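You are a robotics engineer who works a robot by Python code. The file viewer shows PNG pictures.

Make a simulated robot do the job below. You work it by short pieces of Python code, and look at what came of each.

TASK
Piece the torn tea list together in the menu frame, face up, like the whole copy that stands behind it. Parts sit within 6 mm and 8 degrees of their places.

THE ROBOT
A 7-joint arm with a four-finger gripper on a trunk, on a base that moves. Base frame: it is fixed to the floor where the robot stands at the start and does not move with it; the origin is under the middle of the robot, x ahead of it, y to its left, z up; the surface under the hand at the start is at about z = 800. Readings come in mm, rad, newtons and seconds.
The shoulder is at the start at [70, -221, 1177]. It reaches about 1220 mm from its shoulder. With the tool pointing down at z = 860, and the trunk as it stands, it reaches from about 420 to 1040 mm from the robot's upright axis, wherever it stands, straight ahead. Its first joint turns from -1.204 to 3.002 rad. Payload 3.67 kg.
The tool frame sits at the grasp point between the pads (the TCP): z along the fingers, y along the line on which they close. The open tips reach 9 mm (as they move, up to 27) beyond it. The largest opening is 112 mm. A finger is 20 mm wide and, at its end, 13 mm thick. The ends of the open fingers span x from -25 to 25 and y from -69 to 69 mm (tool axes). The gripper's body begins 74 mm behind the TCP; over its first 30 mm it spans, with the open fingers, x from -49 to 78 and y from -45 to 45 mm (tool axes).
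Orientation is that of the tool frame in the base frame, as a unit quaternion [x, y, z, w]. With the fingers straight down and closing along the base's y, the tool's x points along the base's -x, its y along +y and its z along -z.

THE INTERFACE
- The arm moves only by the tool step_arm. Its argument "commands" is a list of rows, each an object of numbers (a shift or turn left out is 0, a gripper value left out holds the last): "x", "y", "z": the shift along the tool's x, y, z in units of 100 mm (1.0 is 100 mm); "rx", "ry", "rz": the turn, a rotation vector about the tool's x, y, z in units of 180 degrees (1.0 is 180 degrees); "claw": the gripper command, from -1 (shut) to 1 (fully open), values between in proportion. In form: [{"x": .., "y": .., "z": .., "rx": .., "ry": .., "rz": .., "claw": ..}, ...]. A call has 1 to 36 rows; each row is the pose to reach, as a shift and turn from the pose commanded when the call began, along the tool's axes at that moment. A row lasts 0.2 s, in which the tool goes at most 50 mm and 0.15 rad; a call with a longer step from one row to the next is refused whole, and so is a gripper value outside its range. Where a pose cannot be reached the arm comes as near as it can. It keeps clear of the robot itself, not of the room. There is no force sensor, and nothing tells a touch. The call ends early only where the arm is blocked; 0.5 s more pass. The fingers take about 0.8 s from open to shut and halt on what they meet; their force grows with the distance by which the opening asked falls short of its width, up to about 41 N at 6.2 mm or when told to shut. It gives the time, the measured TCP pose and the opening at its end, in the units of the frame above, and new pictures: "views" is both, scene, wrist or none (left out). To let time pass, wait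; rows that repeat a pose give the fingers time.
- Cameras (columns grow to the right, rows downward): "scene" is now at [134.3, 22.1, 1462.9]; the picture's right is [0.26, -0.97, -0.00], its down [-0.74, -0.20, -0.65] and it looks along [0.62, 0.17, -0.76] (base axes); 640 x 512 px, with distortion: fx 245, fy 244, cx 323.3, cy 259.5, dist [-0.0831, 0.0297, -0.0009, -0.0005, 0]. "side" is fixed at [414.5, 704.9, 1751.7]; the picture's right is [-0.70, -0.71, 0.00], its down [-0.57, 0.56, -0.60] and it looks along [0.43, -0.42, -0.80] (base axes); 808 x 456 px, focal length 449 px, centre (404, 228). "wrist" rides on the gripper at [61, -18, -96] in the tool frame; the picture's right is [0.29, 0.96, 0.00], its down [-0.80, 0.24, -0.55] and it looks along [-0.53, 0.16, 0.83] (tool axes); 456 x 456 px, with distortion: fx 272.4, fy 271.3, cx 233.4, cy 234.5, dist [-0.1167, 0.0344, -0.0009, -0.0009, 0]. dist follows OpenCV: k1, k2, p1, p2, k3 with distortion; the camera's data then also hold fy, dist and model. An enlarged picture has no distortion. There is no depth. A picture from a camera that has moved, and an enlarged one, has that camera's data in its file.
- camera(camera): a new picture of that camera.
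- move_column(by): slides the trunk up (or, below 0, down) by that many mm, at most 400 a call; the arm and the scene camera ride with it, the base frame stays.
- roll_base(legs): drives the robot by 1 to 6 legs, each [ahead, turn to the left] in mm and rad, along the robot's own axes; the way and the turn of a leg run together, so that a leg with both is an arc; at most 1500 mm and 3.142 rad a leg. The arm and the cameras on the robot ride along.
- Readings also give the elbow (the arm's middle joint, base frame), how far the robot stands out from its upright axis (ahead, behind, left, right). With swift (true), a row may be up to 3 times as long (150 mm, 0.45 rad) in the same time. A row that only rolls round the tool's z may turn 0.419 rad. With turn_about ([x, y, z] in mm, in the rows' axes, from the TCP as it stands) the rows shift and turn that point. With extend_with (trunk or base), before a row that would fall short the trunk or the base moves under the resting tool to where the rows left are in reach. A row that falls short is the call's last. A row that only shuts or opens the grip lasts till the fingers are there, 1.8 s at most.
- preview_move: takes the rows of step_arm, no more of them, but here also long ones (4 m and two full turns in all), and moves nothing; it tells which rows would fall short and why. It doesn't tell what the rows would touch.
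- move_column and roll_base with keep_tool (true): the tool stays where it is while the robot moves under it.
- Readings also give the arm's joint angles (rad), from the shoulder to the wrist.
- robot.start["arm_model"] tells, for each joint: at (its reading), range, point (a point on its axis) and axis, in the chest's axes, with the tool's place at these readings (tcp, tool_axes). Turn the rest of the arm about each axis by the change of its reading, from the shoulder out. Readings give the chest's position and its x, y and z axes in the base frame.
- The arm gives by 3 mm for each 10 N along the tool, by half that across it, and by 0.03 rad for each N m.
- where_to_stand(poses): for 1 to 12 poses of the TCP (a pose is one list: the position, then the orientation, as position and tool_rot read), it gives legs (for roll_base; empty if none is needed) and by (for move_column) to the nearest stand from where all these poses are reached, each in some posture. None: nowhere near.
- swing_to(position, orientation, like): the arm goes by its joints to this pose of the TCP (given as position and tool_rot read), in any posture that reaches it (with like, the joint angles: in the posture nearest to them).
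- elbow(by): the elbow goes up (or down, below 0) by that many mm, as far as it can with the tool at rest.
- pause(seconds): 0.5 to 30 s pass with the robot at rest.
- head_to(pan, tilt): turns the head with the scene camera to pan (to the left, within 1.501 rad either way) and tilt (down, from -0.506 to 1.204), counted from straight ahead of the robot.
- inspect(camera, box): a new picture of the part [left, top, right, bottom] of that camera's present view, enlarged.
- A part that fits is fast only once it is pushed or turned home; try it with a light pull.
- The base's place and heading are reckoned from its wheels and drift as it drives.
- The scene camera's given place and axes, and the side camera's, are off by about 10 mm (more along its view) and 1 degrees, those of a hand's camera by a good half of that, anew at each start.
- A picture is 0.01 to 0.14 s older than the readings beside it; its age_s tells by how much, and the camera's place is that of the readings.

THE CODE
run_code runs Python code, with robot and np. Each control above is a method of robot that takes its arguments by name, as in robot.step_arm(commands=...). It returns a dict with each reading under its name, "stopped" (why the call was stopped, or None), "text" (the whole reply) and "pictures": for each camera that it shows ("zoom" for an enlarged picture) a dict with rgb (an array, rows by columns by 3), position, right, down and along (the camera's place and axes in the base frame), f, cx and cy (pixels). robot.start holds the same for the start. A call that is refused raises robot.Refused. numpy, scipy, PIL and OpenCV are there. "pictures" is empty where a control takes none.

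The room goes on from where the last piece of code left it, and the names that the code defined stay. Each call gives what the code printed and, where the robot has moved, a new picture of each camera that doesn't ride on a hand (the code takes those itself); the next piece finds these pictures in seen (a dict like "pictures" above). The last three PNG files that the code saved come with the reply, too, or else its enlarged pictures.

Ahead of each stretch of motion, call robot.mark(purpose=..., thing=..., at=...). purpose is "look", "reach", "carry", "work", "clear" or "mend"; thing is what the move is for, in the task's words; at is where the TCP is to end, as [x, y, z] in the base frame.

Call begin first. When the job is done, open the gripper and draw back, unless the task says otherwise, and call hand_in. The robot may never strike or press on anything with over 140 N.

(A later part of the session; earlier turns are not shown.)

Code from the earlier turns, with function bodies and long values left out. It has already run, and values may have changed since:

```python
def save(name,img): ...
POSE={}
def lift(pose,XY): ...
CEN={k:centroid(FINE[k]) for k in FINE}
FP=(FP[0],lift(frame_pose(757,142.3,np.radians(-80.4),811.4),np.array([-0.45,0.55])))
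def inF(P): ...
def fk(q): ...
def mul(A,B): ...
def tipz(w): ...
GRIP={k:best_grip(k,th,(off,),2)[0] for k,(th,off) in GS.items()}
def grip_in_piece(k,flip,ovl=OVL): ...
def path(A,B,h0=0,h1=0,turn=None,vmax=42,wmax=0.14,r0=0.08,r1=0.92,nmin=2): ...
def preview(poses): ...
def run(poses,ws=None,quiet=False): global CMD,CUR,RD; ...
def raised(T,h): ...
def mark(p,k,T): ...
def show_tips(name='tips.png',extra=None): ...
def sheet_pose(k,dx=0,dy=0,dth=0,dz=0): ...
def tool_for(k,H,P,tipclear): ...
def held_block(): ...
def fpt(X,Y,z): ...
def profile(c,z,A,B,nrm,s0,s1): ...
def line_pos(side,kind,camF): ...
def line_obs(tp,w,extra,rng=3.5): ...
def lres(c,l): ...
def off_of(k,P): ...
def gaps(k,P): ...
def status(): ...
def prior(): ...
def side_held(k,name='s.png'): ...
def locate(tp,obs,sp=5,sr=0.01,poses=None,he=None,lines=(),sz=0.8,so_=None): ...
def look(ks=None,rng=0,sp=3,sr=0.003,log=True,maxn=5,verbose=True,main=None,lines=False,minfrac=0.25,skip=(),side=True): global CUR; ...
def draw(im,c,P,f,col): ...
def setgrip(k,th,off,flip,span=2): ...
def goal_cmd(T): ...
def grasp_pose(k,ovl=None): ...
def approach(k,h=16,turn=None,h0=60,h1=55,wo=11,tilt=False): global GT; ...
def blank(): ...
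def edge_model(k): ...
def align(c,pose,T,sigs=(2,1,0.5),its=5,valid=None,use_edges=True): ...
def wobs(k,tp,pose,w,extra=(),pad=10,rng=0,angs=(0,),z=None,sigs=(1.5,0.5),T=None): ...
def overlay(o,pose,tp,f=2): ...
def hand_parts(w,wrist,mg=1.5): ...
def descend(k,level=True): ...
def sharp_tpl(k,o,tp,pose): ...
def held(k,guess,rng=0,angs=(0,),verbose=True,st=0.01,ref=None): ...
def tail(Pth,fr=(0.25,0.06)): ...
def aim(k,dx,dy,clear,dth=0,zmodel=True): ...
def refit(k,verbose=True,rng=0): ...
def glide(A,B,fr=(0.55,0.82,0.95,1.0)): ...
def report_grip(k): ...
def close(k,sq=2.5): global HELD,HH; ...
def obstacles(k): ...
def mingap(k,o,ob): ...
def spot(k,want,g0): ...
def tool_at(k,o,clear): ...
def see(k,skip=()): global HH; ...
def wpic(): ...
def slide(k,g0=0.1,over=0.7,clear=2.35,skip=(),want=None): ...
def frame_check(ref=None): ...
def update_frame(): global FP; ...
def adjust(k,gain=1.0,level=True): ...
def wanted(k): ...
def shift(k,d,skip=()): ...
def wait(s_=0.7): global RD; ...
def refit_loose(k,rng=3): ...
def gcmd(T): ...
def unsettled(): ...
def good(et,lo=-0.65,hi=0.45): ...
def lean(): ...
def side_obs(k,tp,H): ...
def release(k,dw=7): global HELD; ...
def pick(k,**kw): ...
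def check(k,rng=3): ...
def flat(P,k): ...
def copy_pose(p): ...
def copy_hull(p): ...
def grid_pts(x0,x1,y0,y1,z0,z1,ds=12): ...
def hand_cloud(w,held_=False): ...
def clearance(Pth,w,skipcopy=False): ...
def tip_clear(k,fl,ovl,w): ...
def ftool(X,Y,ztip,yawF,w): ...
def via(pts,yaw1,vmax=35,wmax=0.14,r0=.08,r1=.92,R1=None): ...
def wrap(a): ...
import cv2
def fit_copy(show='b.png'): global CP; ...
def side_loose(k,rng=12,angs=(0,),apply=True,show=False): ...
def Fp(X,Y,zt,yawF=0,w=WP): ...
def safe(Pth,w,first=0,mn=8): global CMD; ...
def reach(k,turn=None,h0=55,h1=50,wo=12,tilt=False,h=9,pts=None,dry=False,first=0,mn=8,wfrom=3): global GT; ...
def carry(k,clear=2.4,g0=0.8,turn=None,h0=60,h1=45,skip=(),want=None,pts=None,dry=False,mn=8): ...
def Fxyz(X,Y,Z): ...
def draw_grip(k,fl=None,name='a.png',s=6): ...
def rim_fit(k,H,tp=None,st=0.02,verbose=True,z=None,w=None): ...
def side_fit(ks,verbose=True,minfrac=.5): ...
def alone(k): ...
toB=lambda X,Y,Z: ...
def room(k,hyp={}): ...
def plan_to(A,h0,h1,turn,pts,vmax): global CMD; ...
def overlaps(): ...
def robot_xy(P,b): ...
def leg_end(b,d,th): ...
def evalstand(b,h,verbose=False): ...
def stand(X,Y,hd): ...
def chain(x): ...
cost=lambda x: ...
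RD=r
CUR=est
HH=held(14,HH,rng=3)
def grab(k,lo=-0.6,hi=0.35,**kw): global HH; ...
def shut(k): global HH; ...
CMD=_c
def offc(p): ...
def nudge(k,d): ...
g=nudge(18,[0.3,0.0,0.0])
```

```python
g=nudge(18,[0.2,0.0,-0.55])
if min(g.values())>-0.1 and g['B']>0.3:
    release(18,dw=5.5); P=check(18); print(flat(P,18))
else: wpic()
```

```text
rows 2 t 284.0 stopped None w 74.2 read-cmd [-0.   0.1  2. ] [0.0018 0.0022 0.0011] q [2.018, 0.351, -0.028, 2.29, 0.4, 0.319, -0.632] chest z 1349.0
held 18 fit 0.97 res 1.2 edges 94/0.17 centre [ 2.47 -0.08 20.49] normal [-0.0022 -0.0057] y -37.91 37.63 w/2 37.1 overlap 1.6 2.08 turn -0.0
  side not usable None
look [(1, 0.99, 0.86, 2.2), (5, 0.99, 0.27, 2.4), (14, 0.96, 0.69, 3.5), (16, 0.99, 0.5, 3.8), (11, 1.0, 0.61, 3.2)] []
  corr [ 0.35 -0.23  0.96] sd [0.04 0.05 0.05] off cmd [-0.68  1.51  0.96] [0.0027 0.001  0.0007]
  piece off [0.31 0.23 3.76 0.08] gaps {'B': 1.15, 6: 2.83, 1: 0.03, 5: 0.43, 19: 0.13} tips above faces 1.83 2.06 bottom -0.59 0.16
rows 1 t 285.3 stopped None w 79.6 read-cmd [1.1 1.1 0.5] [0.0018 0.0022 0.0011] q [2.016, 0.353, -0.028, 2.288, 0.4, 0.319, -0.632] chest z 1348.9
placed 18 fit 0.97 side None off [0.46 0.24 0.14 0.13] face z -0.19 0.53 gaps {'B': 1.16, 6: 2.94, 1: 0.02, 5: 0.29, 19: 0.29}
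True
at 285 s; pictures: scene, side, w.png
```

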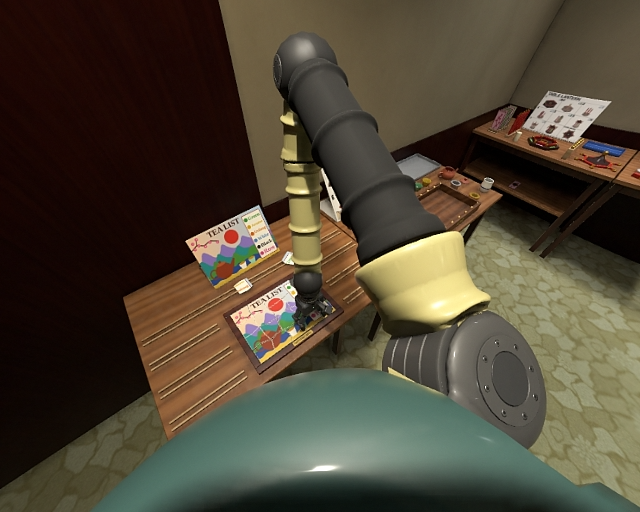

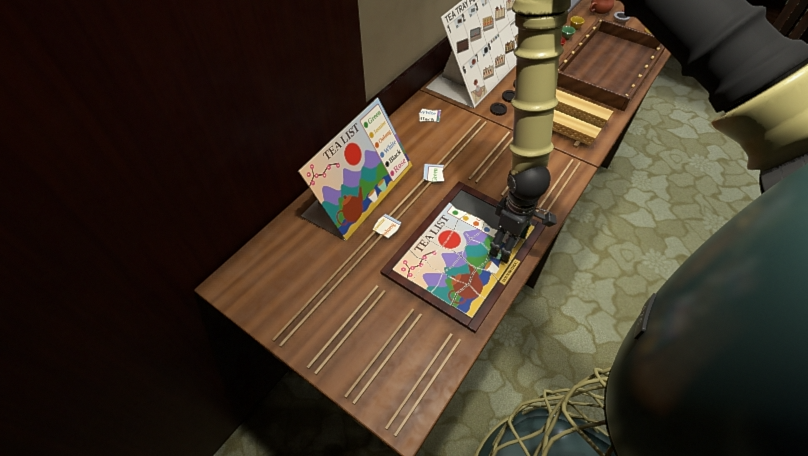

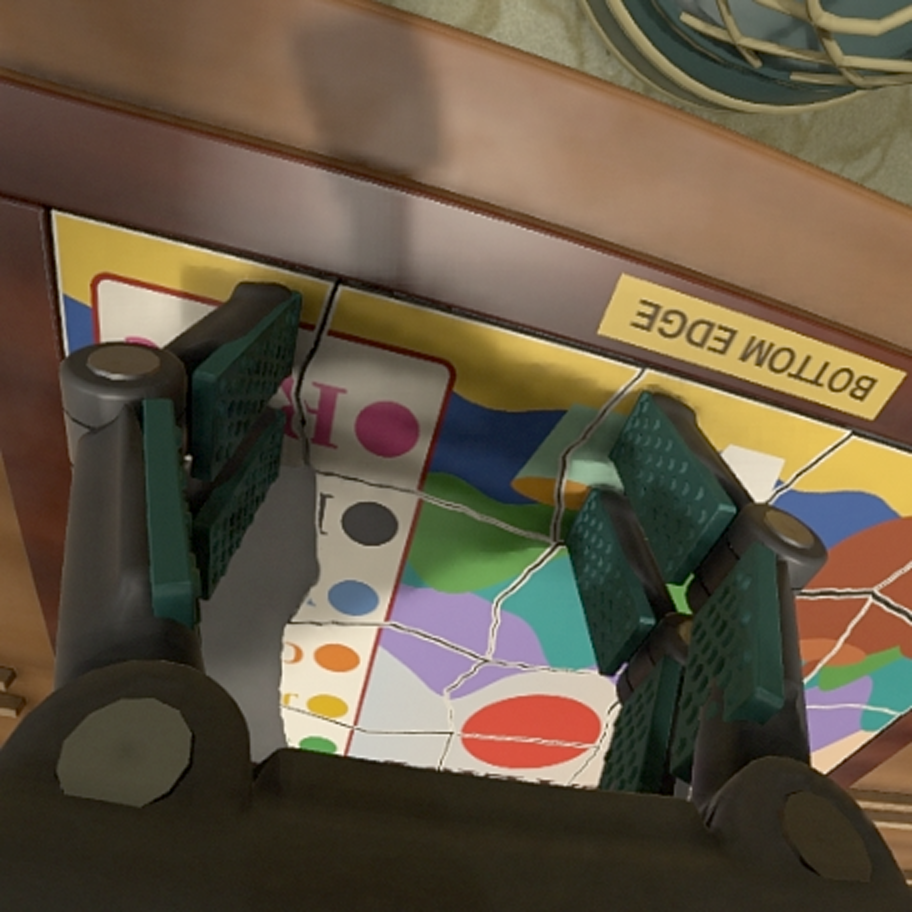

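```python
look(rng=3,lines=True,log=False,verbose=False)
OVL=2.1; UP0=3
setgrip(12,90,7,0); draw_grip(12,name='a.png')
print(room(12))
Pth=reach(12,dry=True)
B=gcmd(mul(FP,grip_in_piece(12,0)))
t=preview(Pth[2::4]+[Pth[-1]]+path(Pth[-1],B,60,45)[::3]+[B]); print(t)
if 'every row' in t: grab(12,lo=-0.6,hi=0.35)
UP0=0
```

```text
12 th 90.2 off 7 w 56.0 stab 50 cover 18 [-25.  25.] [-25.  25.] yaw -49 -> -80 rim clearance 1.0 -14.9
(array([-0.07, -0.12,  0.04]), np.float64(1.13))
[[65, -82, 30, 9], [66, -80, 38, 9], [72, -64, 51, 8], [85, -31, 62, 2], [97, 3, 67, -6], [109, 35, 70, -13], [121, 67, 71, -20], [133, 98, 70, -28], [145, 131, 67, -35], [158, 165, 62, -42], [170, 197, 52, -48], [177, 215, 39, -49], [178, 217, 32, -49], [178, 217, 28, -49], [178, 217, 25, -49], [178, 217, 24, -49], [178, 217, 23, -49], [178, 217, 23, -49]]
  rows 18 clearance {'copy': 8, 'wall': 194, 'card': 280}
every row is in reach
  rows 18 clearance {'copy': 8, 'wall': 194, 'card': 280}
rows 18 t 289.0 stopped None w 67.6 read-cmd [-0.  -0.5  0.5] [0.0016 0.0036 0.0035] q [1.871, 0.04, -0.4, 1.571, 0.883, -0.485, 0.11] chest z 1348.6
look [(12, 0.9, 1.0, 0.7)] []
  corr [-0.94 -0.72  0.02] sd [0.08 0.08 0.15] off cmd [-1.34  0.77  0.02] [0.0004 0.001  0.0043]
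  to grip, tool axes [-0.36 -0.32  0.19] rot [ 0.0011 -0.0022 -0.0043]
look [(12, 0.89, 1.0, 0.7)] []
  corr [ 0.64  0.55 -0.3 ] sd [0.08 0.08 0.15] off cmd [-0.7   1.33 -0.3 ] [0.0005 0.001  0.0046]
  to grip, tool axes [-0.36 -1.17 -0.13] rot [ 0.0011 -0.0022 -0.0046]
('lean', array([ 0.0003, -0.0004]), 'chest', [186.0, 267.0, 1348.6])
piece alone [ 0.013 -0.008 -0.044 -0.001 -0.001 -0.   ] in hand [ 6.61 -0.82 23.19] [ 0.0021 -0.0027] overlap 2.18
  before [ 6.63 -0.83 23.14] [ 0.0006 -0.0023]
rows 1 t 290.6 stopped None w 56.0 read-cmd [1.1 1.5 0. ] [-0.001   0.0026 -0.0046] q [1.869, 0.038, -0.401, 1.569, 0.885, -0.489, 0.119] chest z 1348.6
held 12 fit 0.96 res 0.6 edges 100/0.07 centre [ 6.1   0.47 23.37] normal [ 0.0023 -0.0055] y -28.02 28.32 w/2 28.0 overlap 1.79 2.1 turn 0.05
held 12 fit 0.90 res 0.6 edges 100/0.07 centre [ 6.07  0.48 23.5 ] normal [ 0.005  -0.0055] y -28.0 28.34 w/2 28.0 overlap 1.61 1.92 turn 0.03
  finger (side,x): gap, overlap range [(-1.0, -25.0, 0.06, 1.85, 1.86), (-1.0, 5.0, -0.0, 1.61, 1.62), (1.0, -25.0, 0.08, 2.07, 2.17), (1.0, 5.0, -0.34, 1.92, 2.02)]
at 291 s; pictures: scene, side, a.png, tips.png
```

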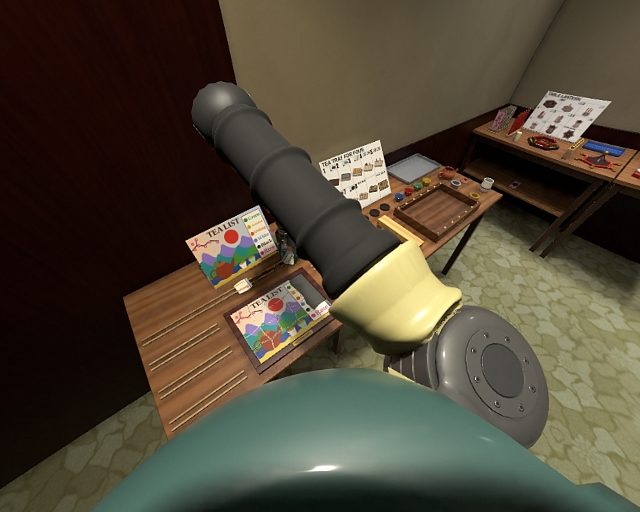

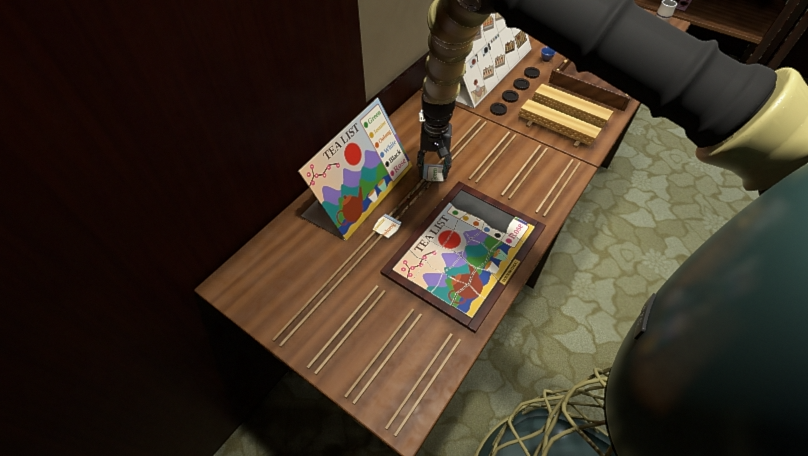

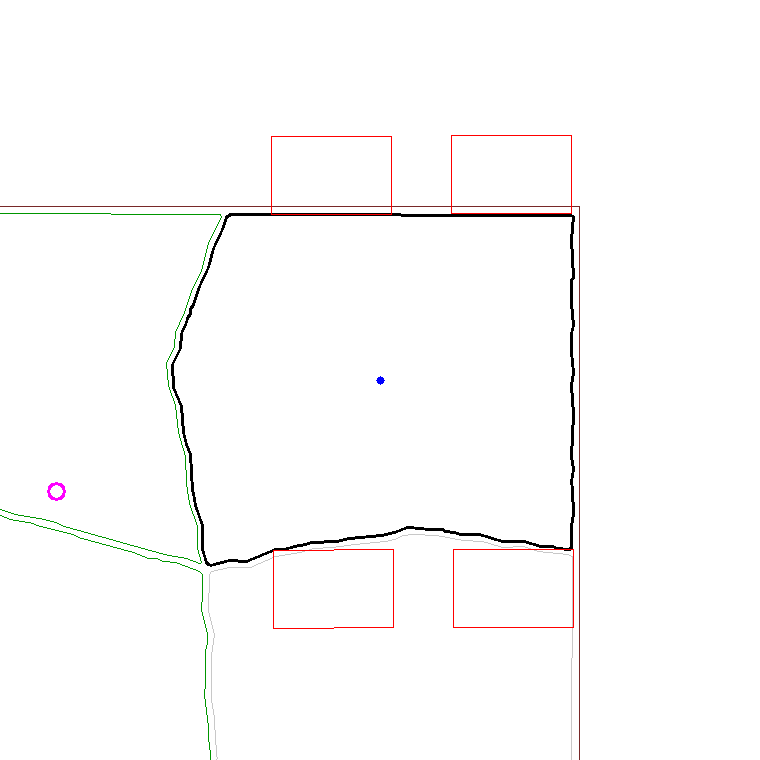

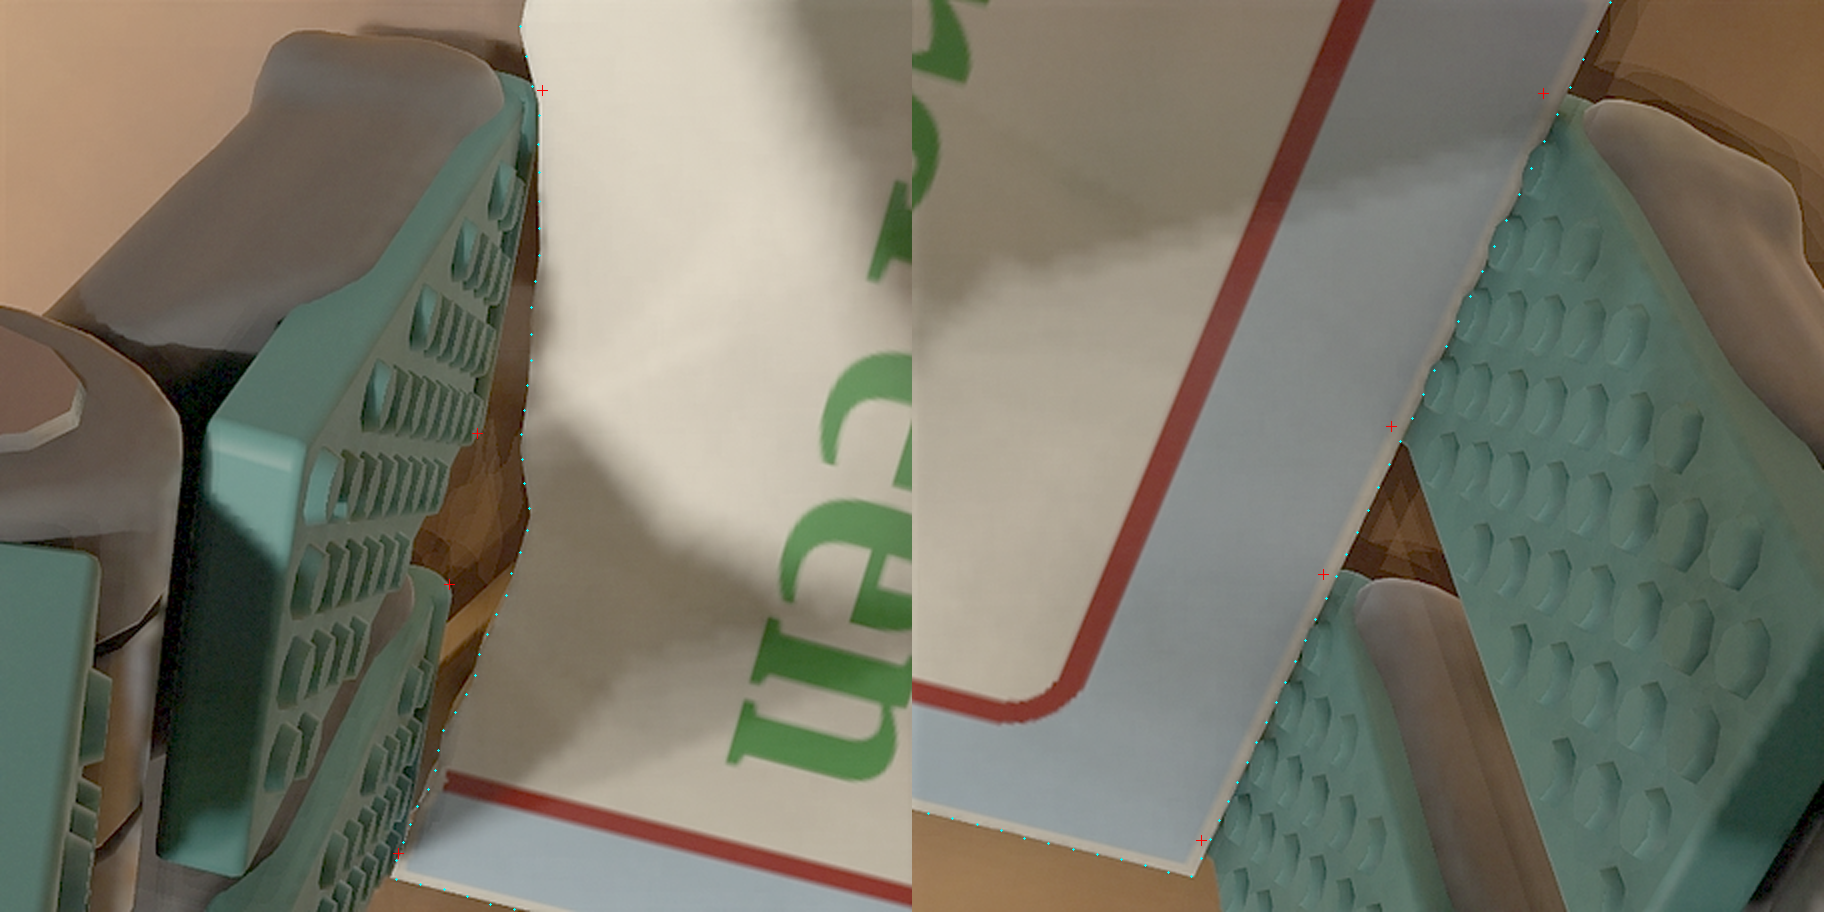

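```python
update_frame(); side_fit([9,14,1,5,18,19])
Pth=carry(12,clear=3.5,g0=0.7,want=np.array([-0.1,0.6]),dry=True,mn=6)
mark('carry',12,Pth[-1]); run(Pth); wait(0.8); see(12); overlaps(); wpic()
```

```text
frame shift [-0.57  0.24] turn -0.008 edges 7
  side 9 [-0.84  0.74  0.22] -> [-0.84  0.74  0.22] res 2.5 fit 0.97 frac 1.0
  side 14 [-0.37  0.13  1.18] -> [-0.35  0.13  1.17] res 2.3 fit 0.99 frac 1.0
  side 1 [-1.04 -0.23  0.51] -> [-1.04 -0.24  0.5 ] res 3.9 fit 1.0 frac 1.0
  side 5 [ 0.22 -0.35 -0.48] -> [ 0.7  -0.19 -0.54] res 3.3 fit 0.99 frac 1.0
  side 18 [0.46 0.24 0.13] -> [ 0.39  0.2  -0.  ] res 1.1 fit 0.99 frac 1.0
  side 19 [ 0.35 -0.22 -0.13] -> [ 0.38 -0.21 -0.11] res 2.3 fit 0.99 frac 1.0
  target [-0.11  0.33  0.04] gap 0.7
[[178, 216, 30, -49], [174, 207, 49, -50], [166, 180, 66, -57], [157, 154, 72, -64], [148, 128, 71, -71], [139, 100, 64, -78], [134, 87, 49, -80], [134, 85, 42, -80], [134, 85, 38, -80], [134, 85, 35, -80], [134, 85, 33, -80], [134, 85, 33, -80], [134, 85, 33, -80]]
  rows 13 clearance {'copy': 15, 'wall': 194, 'card': 280}
rows 13 t 293.4 stopped None w 56.0 read-cmd [-0.4 -0.5  0.4] [ 0.0015 -0.0013  0.0027] q [2.004, 0.106, -0.267, 1.932, 1.203, -0.211, 0.223] chest z 1347.1
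held 12 fit 0.95 res 0.2 edges 100/0.07 centre [ 6.13  0.46 23.44] normal [ 0.0049 -0.0064] y -27.94 28.31 w/2 28.0 overlap 1.89 2.0 turn -0.03
  side 0.97 0.58 res 4.5 moved [-0.    0.   -0.05]
look [(9, 0.96, 0.81, 1.2)] [('Rin', 5, -0.09), ('Rout', 4, 0.02), ('Rout', 11, -0.11), ('Tout', 12, -0.09), ('Tout', 8, -0.05)]
  corr [-0.53 -0.63  1.07] sd [0.06 0.06 0.07] off cmd [-1.28  0.07  1.07] [-0.     -0.001   0.0015]
  piece off [0.38 0.28 6.25 0.15] gaps {'R': 0.64, 'T': 0.79, 9: 1.67, 14: 2.5} tips above faces 4.31 4.36 bottom 1.88 2.61
  finger (side,x): gap, overlap range [(-1.0, -25.0, 0.06, 1.88, 1.89), (-1.0, 5.0, 0.07, 1.64, 1.65), (1.0, -25.0, 0.09, 2.15, 2.24), (1.0, 5.0, -0.31, 2.0, 2.1)]
at 294 s; pictures: scene, side, w.png
```

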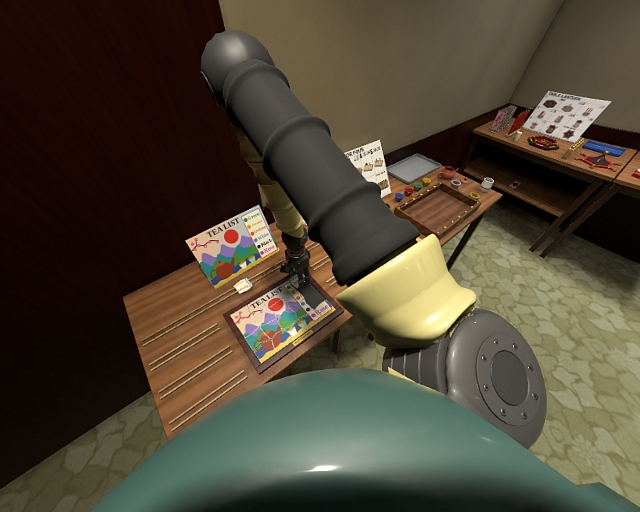

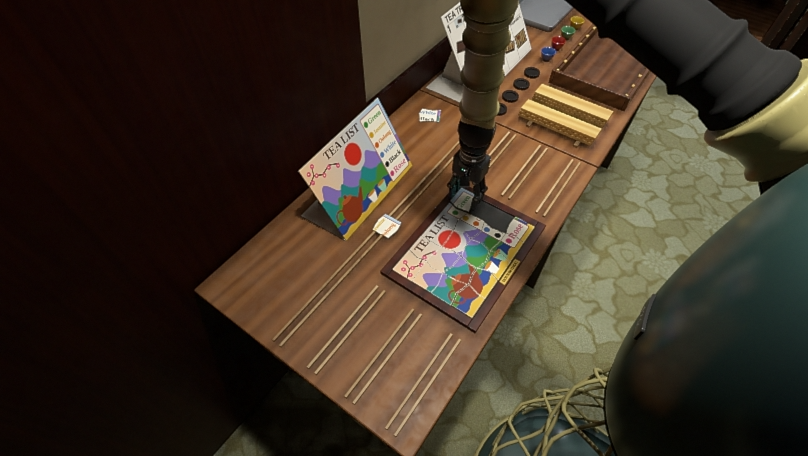

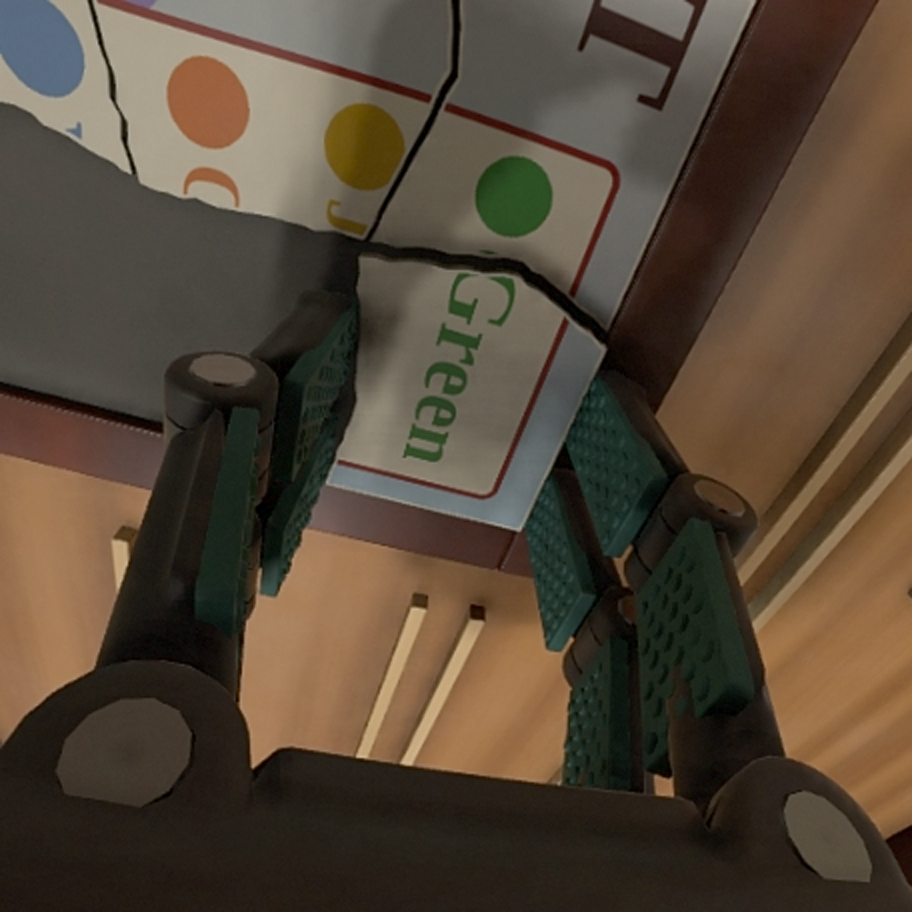

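```python
release(12,dw=6); P=check(12); print(flat(P,12))
look(rng=3,lines=True,log=False,verbose=False)
OVL=2.1
print(room(10))
ims=[]
for th,off,fl in [(0.5,8,1),(0.5,4,1),(0.5,0,1)]:
    setgrip(10,th,off,fl); ims.append(cv2.resize(draw_grip(10,name=None),None,fx=.7,fy=.7,interpolation=cv2.INTER_AREA))
    G=gcmd(grasp_pose(10)); _c=CMD; CMD=raised(G,40); print('   ',clearance([G],GRIP[10]['w']+12),inF(G[1][None])); CMD=_c
save('a.png',np.hstack(ims))
```

```text
rows 1 t 294.8 stopped None w 62.4 read-cmd [-0.1 -0.6  0.2] [ 0.0015 -0.0013  0.0027] q [2.002, 0.106, -0.267, 1.932, 1.201, -0.213, 0.225] chest z 1347.1
placed 12 fit 0.94 side 0.97 off [ 0.98  0.77 -0.8  -0.48] face z -1.07 -0.51 gaps {'R': -0.1, 'T': 0.03, 9: 2.28, 14: 3.16}
True
(array([0.1 , 0.23, 0.11]), np.float64(1.12))
10 th 0.8 off 8 w 60.5 stab 20 cover 17 [-25.  -5.] [-25.  17.] yaw 12 -> 10 rim clearance -15.5 66.9
    {'copy': 46, 'wall': 228, 'card': 512} [[-72.20083995 204.5010807   21.35424183]]
10 th 0.0 off 4 w 60.6 stab 6 cover 21 [-25.  21.] [-25. -19.] yaw 11 -> 10 rim clearance -14.8 63.5
    {'copy': 41, 'wall': 225, 'card': 512} [[-72.76684373 208.48573404  21.35380865]]
10 th 0.0 off 0 w 60.6 stab 10 cover 25 [-25.  25.] [-24. -15.] yaw 11 -> 10 rim clearance -14.8 59.5
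    {'copy': 38, 'wall': 221, 'card': 512} [[-72.94438154 212.48228727  21.37149656]]
at 295 s; pictures: scene, side, w.png, a.png
```

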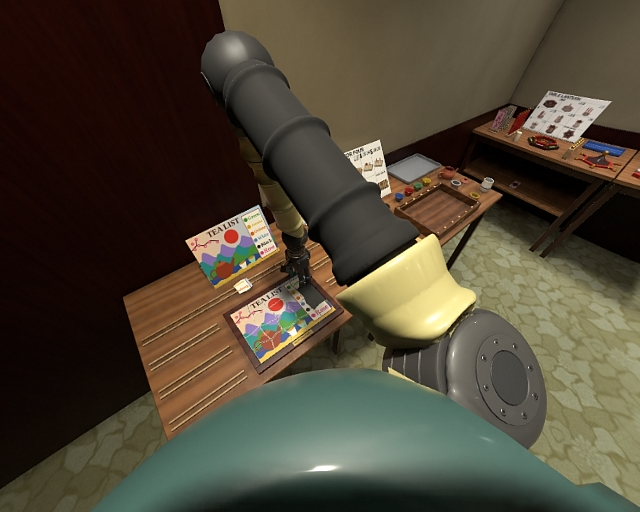

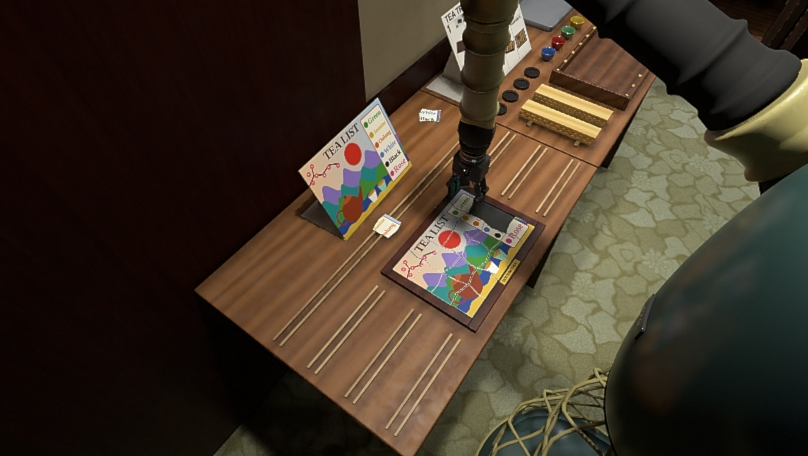

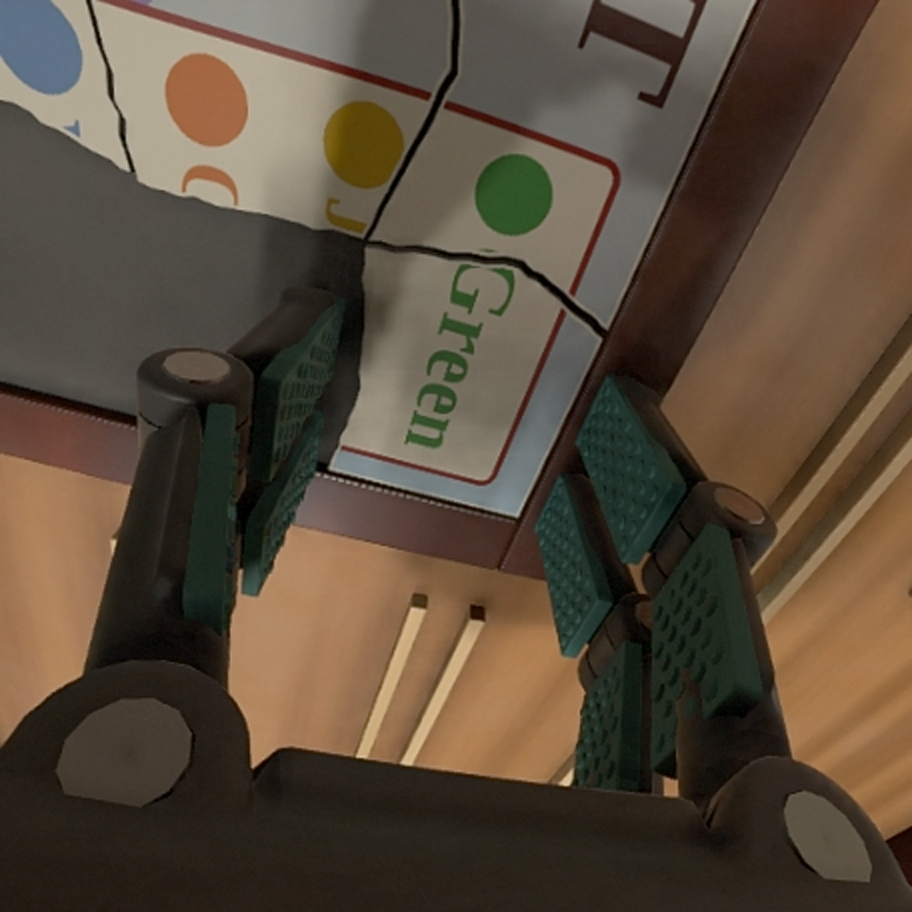

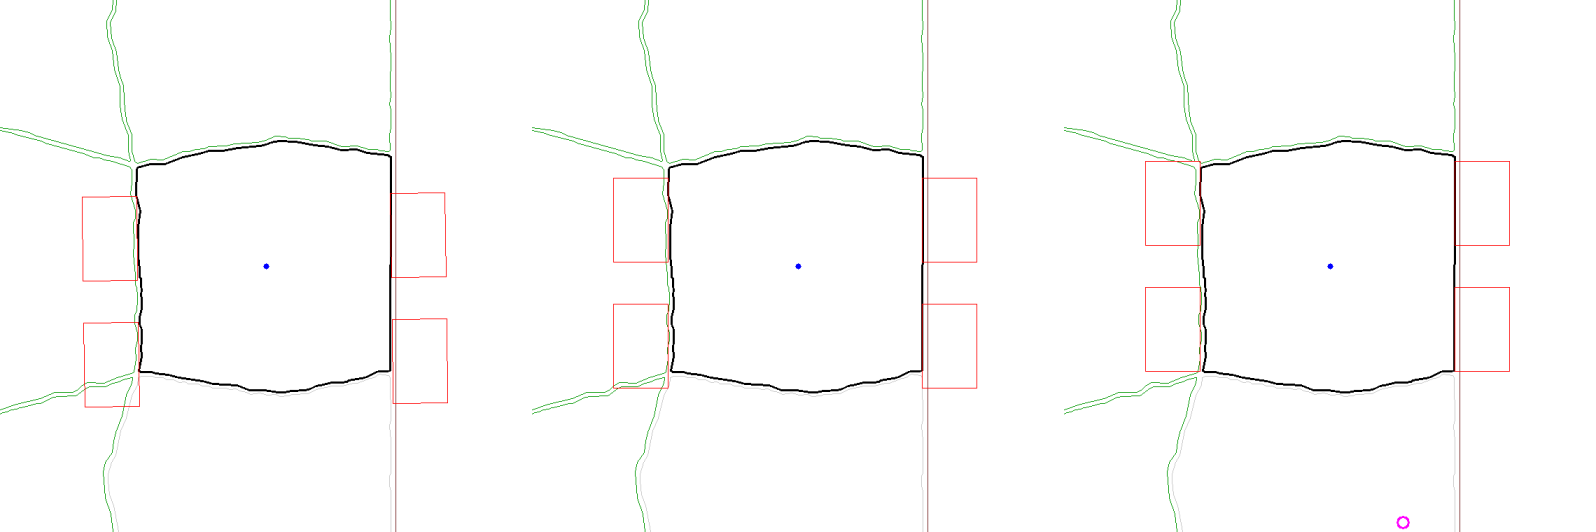

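```python
setgrip(10,0.5,7,1)
pts10=[Fxyz(108,96,68),Fxyz(10,150,76),Fxyz(-66,200,55)]
Pth=reach(10,dry=True)
B=gcmd(mul(FP,grip_in_piece(10,1)))
t=preview(Pth[2::4]+[Pth[-1]]+path(Pth[-1],B,60,45)[::3]+[B]); print(t)
if 'every row' in t: grab(10,lo=-0.7,hi=0.35,mn=15)
```

```text
10 th 0.0 off 7 w 60.6 stab 3 cover 18 [-25.  18.] [-25. -22.] yaw 11 -> 10 rim clearance -14.8 66.5
[[132, 86, 41, -80], [119, 94, 56, -77], [102, 104, 63, -69], [87, 113, 67, -62], [72, 122, 70, -54], [58, 130, 71, -46], [44, 139, 71, -38], [30, 147, 71, -31], [16, 155, 70, -23], [2, 164, 68, -15], [-13, 172, 65, -7], [-28, 181, 61, 1], [-45, 191, 53, 8], [-59, 199, 39, 11], [-60, 200, 31, 11], [-60, 200, 27, 11], [-60, 200, 24, 11], [-60, 200, 23, 11], [-60, 200, 22, 11], [-60, 200, 22, 11]]
  rows 20 clearance {'copy': 44, 'wall': 228, 'card': 494}
every row is in reach
  rows 20 clearance {'copy': 44, 'wall': 228, 'card': 494}
rows 20 t 298.9 stopped None w 72.5 read-cmd [0.2 2.1 0.4] [ 0.004   0.0004 -0.005 ] q [1.941, -0.15, -0.122, 1.669, 0.572, -0.323, -0.407] chest z 1348.5
look [(10, 0.93, 1.0, 1.5)] []
  corr [1.08 1.65 0.9 ] sd [0.1  0.08 0.17] off cmd [-0.59  1.44  0.9 ] [ 0.0026  0.002  -0.0037]
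  to grip, tool axes [ 0.91 -0.72  0.44] rot [-0.0007 -0.0042  0.0037]
look [(10, 0.93, 1.0, 1.4)] []
  corr [ 0.05 -0.16  1.05] sd [0.1  0.08 0.17] off cmd [-0.54  1.28  1.05] [ 0.0025  0.0018 -0.0039]
  to grip, tool axes [ 0.92 -0.55  0.59] rot [-0.0006 -0.004   0.0039]
('lean', array([ 0.0003, -0.0002]), 'chest', [185.7, 267.7, 1348.5])
piece alone [ 0.024  0.027 -0.063 -0.003 -0.003 -0.001] in hand [-6.19 -1.25 23.27] [0.006  0.0046] overlap 1.48
at 300 s; pictures: scene, side, w.png
```

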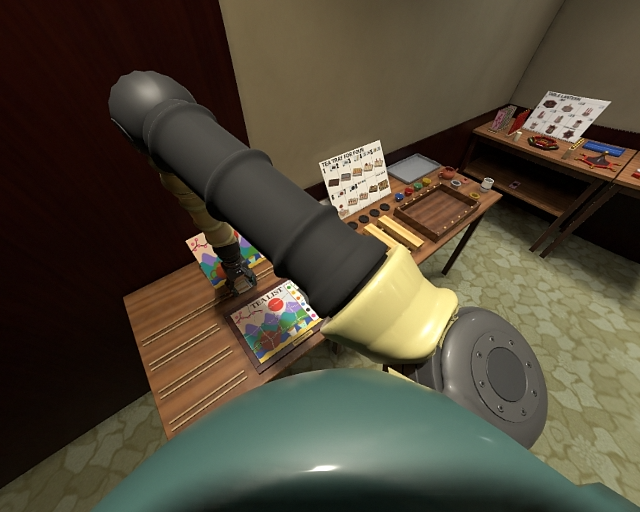

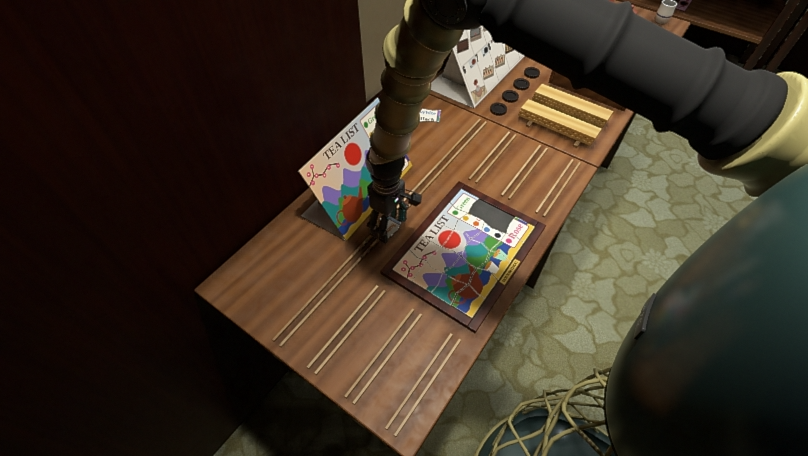

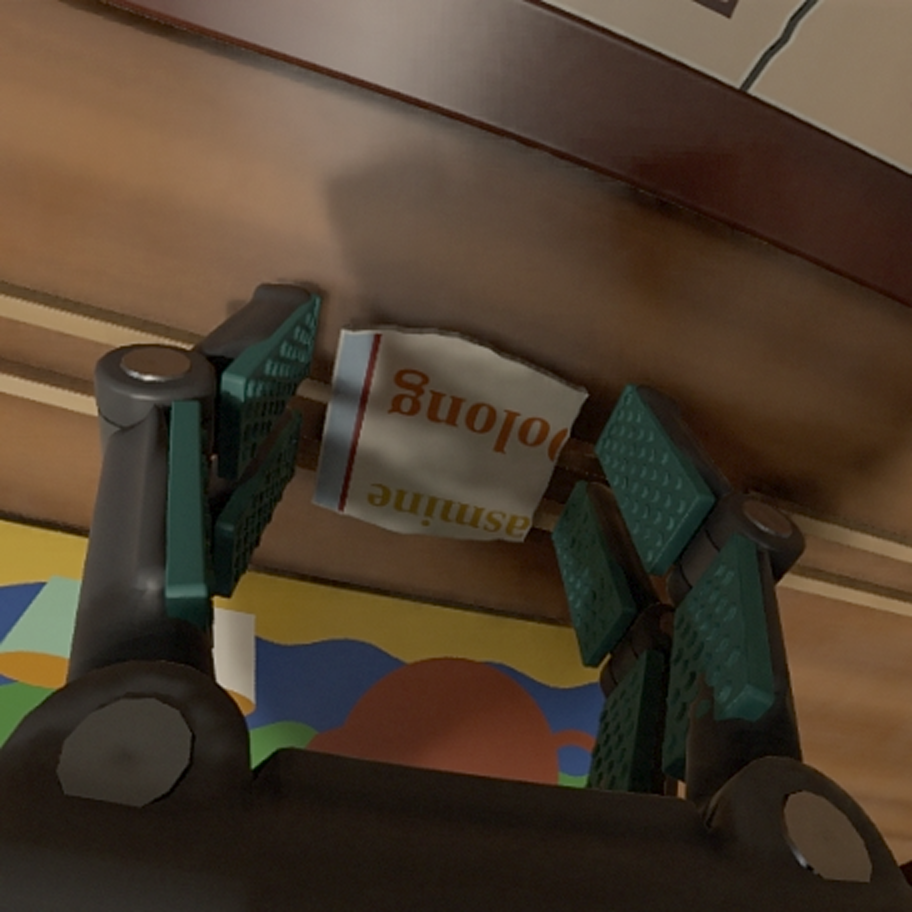

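```python
shut(10)
update_frame(); side_fit([12,9,14,1,5]); print(gaps(12,POSE[12]),room(10))
ov=tipz(RD['width'])-lift(HH,CEN[10])[2]
if ov>1.3 and RD['width']>59.3 and np.abs(HH[0][:2,2]).max()<0.025:
    Pth=carry(10,clear=3.3,g0=0.7,want=np.array([0.,0.9]),dry=True)
    mark('carry',10,Pth[-1]); run(Pth); wait(0.8); see(10); overlaps(); wpic()
```

```text
before [-6.17 -1.28 23.21] [0.0038 0.0014]
rows 1 t 300.8 stopped None w 59.7 read-cmd [0.1 1.8 0.3] [ 0.004   0.0004 -0.005 ] q [1.941, -0.152, -0.124, 1.669, 0.572, -0.323, -0.405] chest z 1348.5
held 10 fit 0.98 res 0.4 edges 103/0.07 centre [-5.91 -0.48 22.95] normal [ 0.0038 -0.0019] y -30.11 30.48 w/2 29.85 overlap 1.94 2.05 turn 0.41
held 10 fit 0.93 res 0.5 edges 103/0.07 centre [-5.97 -0.45 23.05] normal [0.0062 0.0006] y -30.11 30.48 w/2 29.85 overlap 1.96 1.91 turn 0.07
  finger (side,x): gap, overlap range [(-1.0, -25.0, -0.26, 1.83, 1.96), (-1.0, 5.0, -0.07, 1.68, 1.77), (1.0, -25.0, -0.63, 1.9, 1.92), (1.0, 5.0, -0.1, 1.65, 1.74)]
  frame shift [-0.58  0.2 ] turn 0.009 edges 6
  side 12 [ 1.02  0.77 -0.5 ] -> [ 0.25  0.37 -0.47] res 1.2 fit 0.98 frac 1.0
  side 9 [-0.8   0.76  0.21] -> [-0.8   0.76  0.2 ] res 2.1 fit 0.97 frac 1.0
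  side 14 [-0.33  0.15  1.15] -> [-0.35  0.15  1.16] res 2.1 fit 0.98 frac 1.0
  side 1 [-1.03 -0.23  0.48] -> [-1.03 -0.21  0.49] res 3.5 fit 0.99 frac 1.0
  side 5 [ 0.69 -0.19 -0.55] -> [ 0.68 -0.19 -0.58] res 3.3 fit 0.99 frac 1.0
{'R': 0.63, 'T': 0.45, 9: 1.46, 14: 2.32} (array([ 0.17, -0.16,  0.11]), np.float64(1.05))
  target [-0.03  0.33 -0.09] gap 0.7
[[-59, 199, 30, 11], [-48, 189, 46, 11], [-23, 166, 60, 11], [4, 141, 67, 11], [32, 115, 71, 10], [60, 89, 71, 10], [88, 63, 68, 10], [114, 39, 60, 10], [128, 26, 48, 10], [130, 24, 41, 10], [130, 24, 37, 10], [130, 24, 34, 10], [130, 24, 33, 10], [130, 24, 32, 10], [130, 24, 32, 10]]
  rows 15 clearance {'copy': 35, 'wall': 228, 'card': 499}
rows 15 t 304.1 stopped None w 59.7 read-cmd [-0.2  0.2  0.3] [-0.002  -0.0002 -0.0048] q [2.051, 0.307, -0.14, 2.063, 0.499, 0.038, -0.764] chest z 1348.2
held 10 fit 0.93 res 0.6 edges 87/0.07 centre [-5.97 -0.45 23.11] normal [ 0.0019 -0.0014] y -30.09 30.5 w/2 29.85 overlap 1.76 1.85 turn -0.05
  side not usable None
look [(1, 0.99, 0.97, 1.7), (12, 0.96, 0.76, 1.3), (11, 1.0, 0.65, 8.5), (3, 0.98, 0.6, 2.4)] [('Rin', 11, 0.35), ('Rout', 12, -0.18), ('Tout', 12, -0.02), ('Tout', 4, 0.03)]
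  corr [-0.11 -1.17  0.11] sd [0.05 0.03 0.04] off cmd [-1.45  0.7   0.11] [-0.0019  0.0018 -0.004 ]
  piece off [ 0.06  0.16  4.79 -0.27] gaps {'R': 0.99, 9: 3.39, 1: 3.57, 14: 1.0, 12: 0.91} tips above faces 2.89 3.18 bottom 0.73 0.84
  finger (side,x): gap, overlap range [(-1.0, -25.0, -0.24, 1.73, 1.76), (-1.0, 5.0, -0.08, 1.68, 1.71), (1.0, -25.0, -0.65, 1.84, 1.85), (1.0, 5.0, -0.07, 1.76, 1.79)]
at 305 s; pictures: scene, side, tips.png, w.png
```

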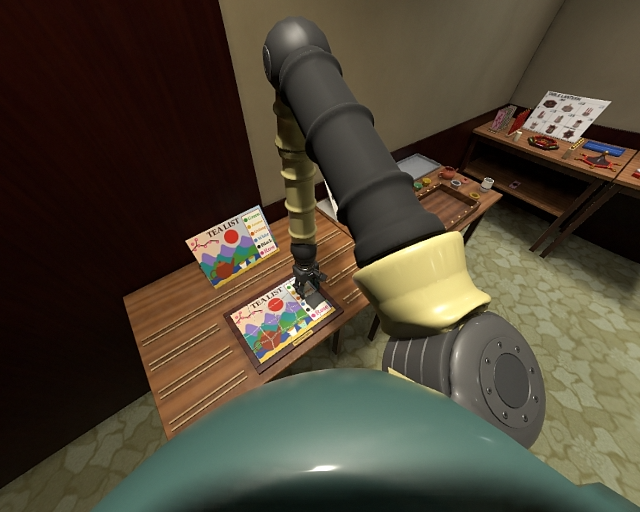

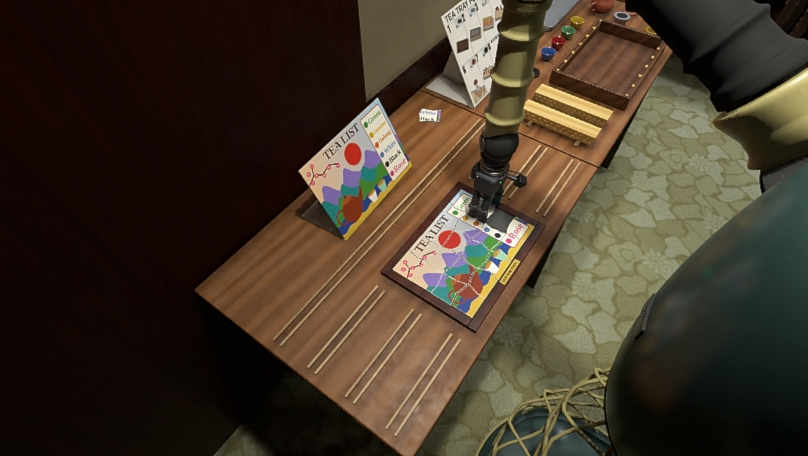

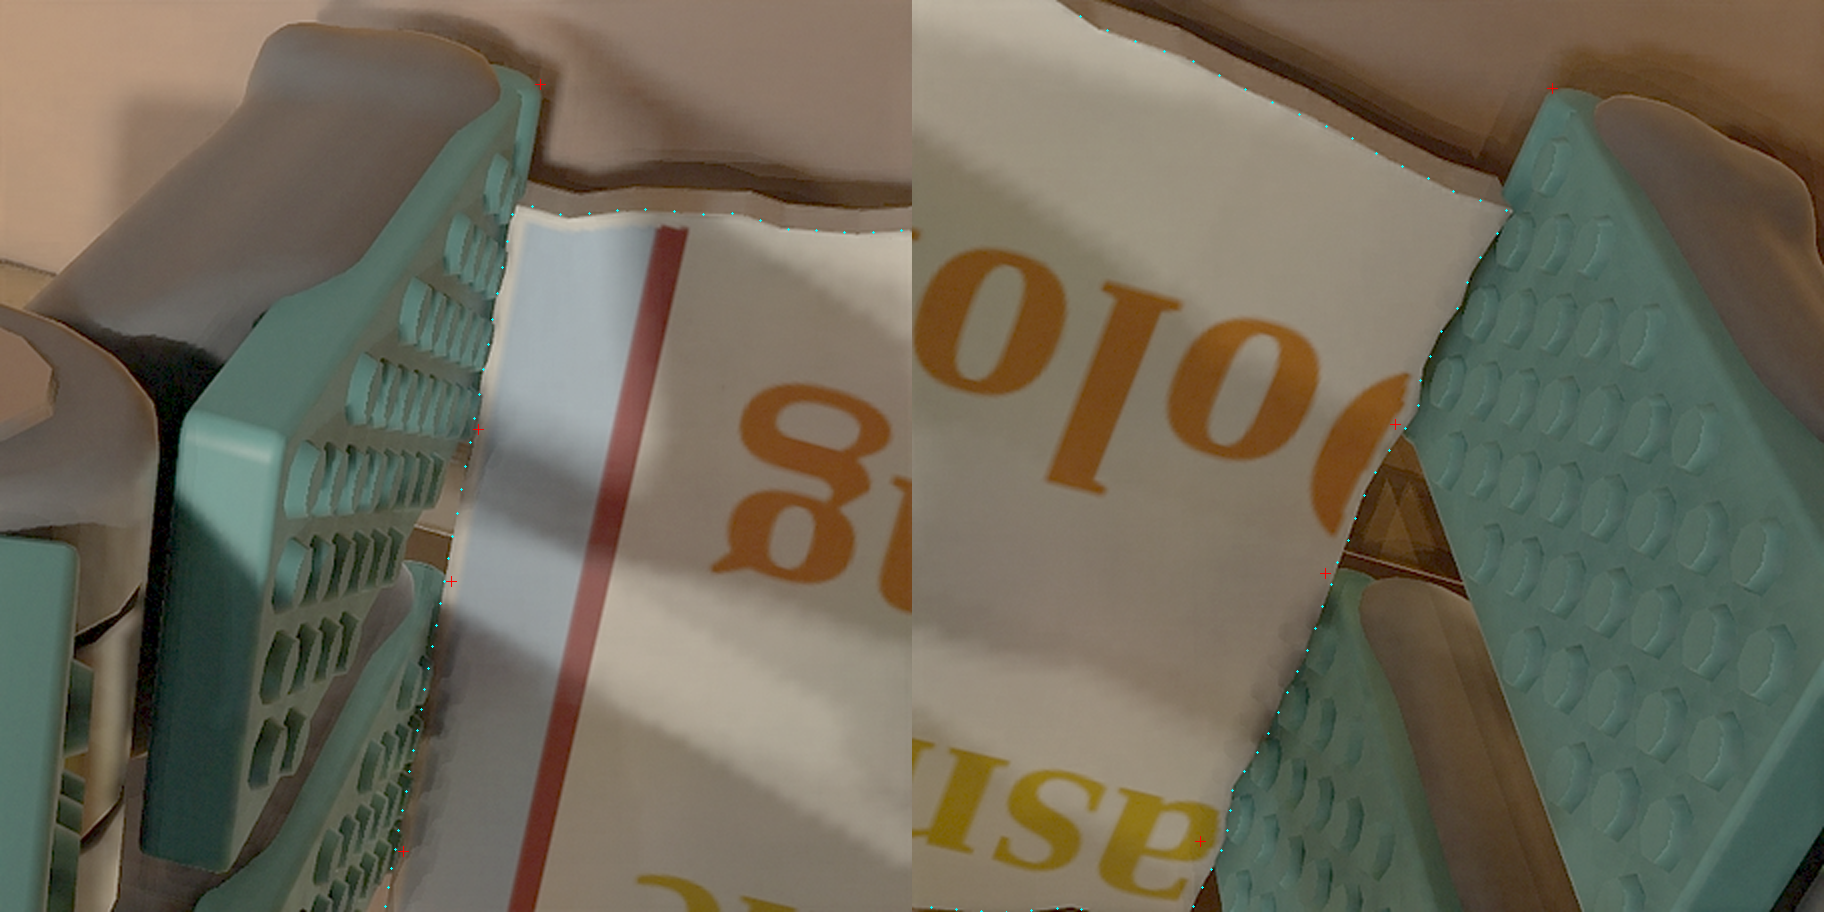

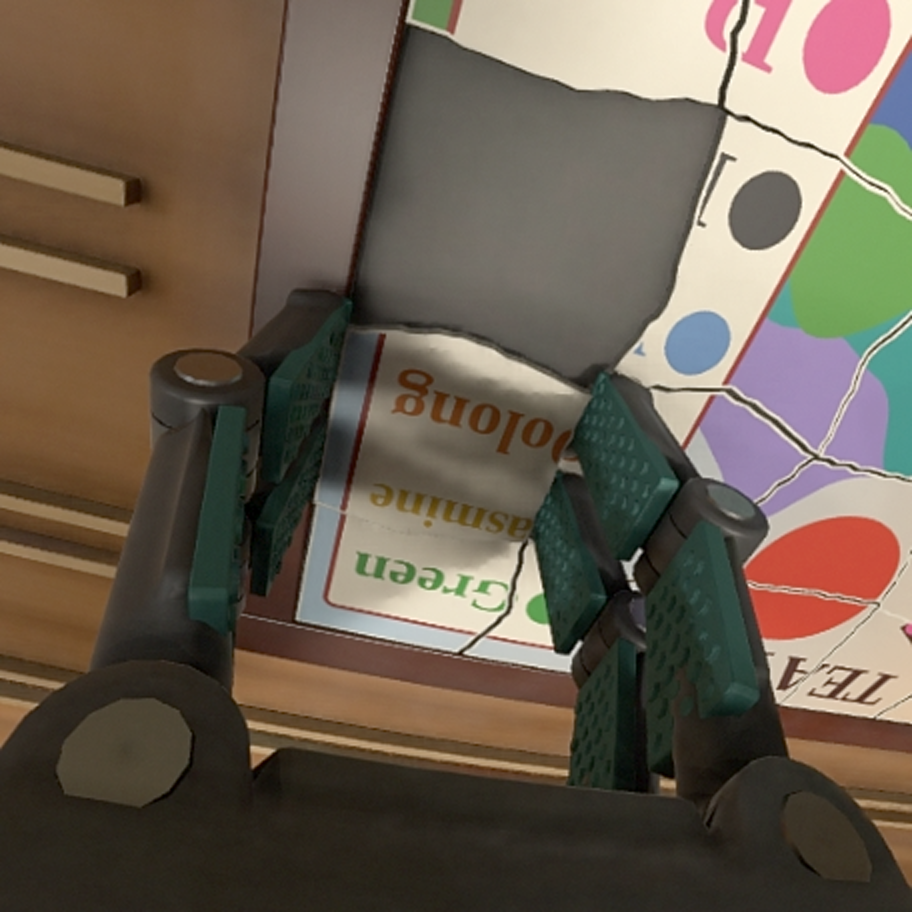

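```python
release(10,dw=6); P=check(10); print(flat(P,10))
look(rng=3,lines=True,log=False,verbose=False)
print(room(20))
OVL=1.9
for off in (0,-2,2):
    setgrip(20,0,off,1)
setgrip(20,0,0,1); draw_grip(20,name='a.png')
pts20=[Fxyz(150,50,66),Fxyz(275,200,80),Fxyz(375,352,54)]
try:
    Pth=reach(20,pts=pts20,dry=True)
    B=gcmd(mul(FP,grip_in_piece(20,1)))
    t=preview(Pth[2::4]+[Pth[-1]]+path(Pth[-1],B,60,45)[::3]+[B]); print(t)
except Exception as e: print(e)
```

```text
rows 1 t 305.7 stopped None w 65.3 read-cmd [-0.  -0.2 -0.1] [-0.0022  0.0018 -0.0048] q [2.051, 0.307, -0.14, 2.061, 0.499, 0.037, -0.764] chest z 1348.2
placed 10 fit 0.93 side None off [ 0.12  0.27 -0.12 -0.3 ] face z -0.16 -0.07 gaps {'R': 0.91, 9: 3.37, 1: 3.68, 14: 1.07, 12: 0.79}
True
(array([-0.12,  0.04, -0.29]), np.float64(0.86))
20 th 0.0 off 0 w 67.3 stab 20 cover 25 [-25.  25.] [-8. -5.] yaw -53 -> 10 rim clearance -14.8 59.5
20 th 0.0 off -2 w 67.2 stab 20 cover 23 [-25.  25.] [-7. -5.] yaw -53 -> 10 rim clearance -14.8 61.5
20 th 0.0 off 2 w 67.3 stab 20 cover 23 [-25.  25.] [-10.  -5.] yaw -53 -> 10 rim clearance -14.8 57.5
20 th 0.0 off 0 w 67.3 stab 20 cover 25 [-25.  25.] [-8. -5.] yaw -53 -> 10 rim clearance -14.8 59.5
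[[133, 28, 38, 10], [142, 41, 56, 10], [164, 66, 73, 9], [189, 96, 80, 4], [215, 126, 82, -2], [238, 154, 82, -10], [259, 179, 81, -18], [278, 205, 80, -25], [297, 232, 79, -33], [318, 261, 78, -40], [339, 295, 75, -47], [360, 328, 68, -51], [377, 357, 52, -53], [382, 367, 31, -53], [383, 369, 24, -53], [383, 369, 20, -53], [383, 369, 17, -53], [383, 369, 15, -53], [383, 369, 15, -53], [383, 369, 15, -53]]
  rows 20 clearance {'copy': 69, 'wall': 43, 'card': 49}
every row is in reach
at 306 s; pictures: scene, side, w.png, a.png
```

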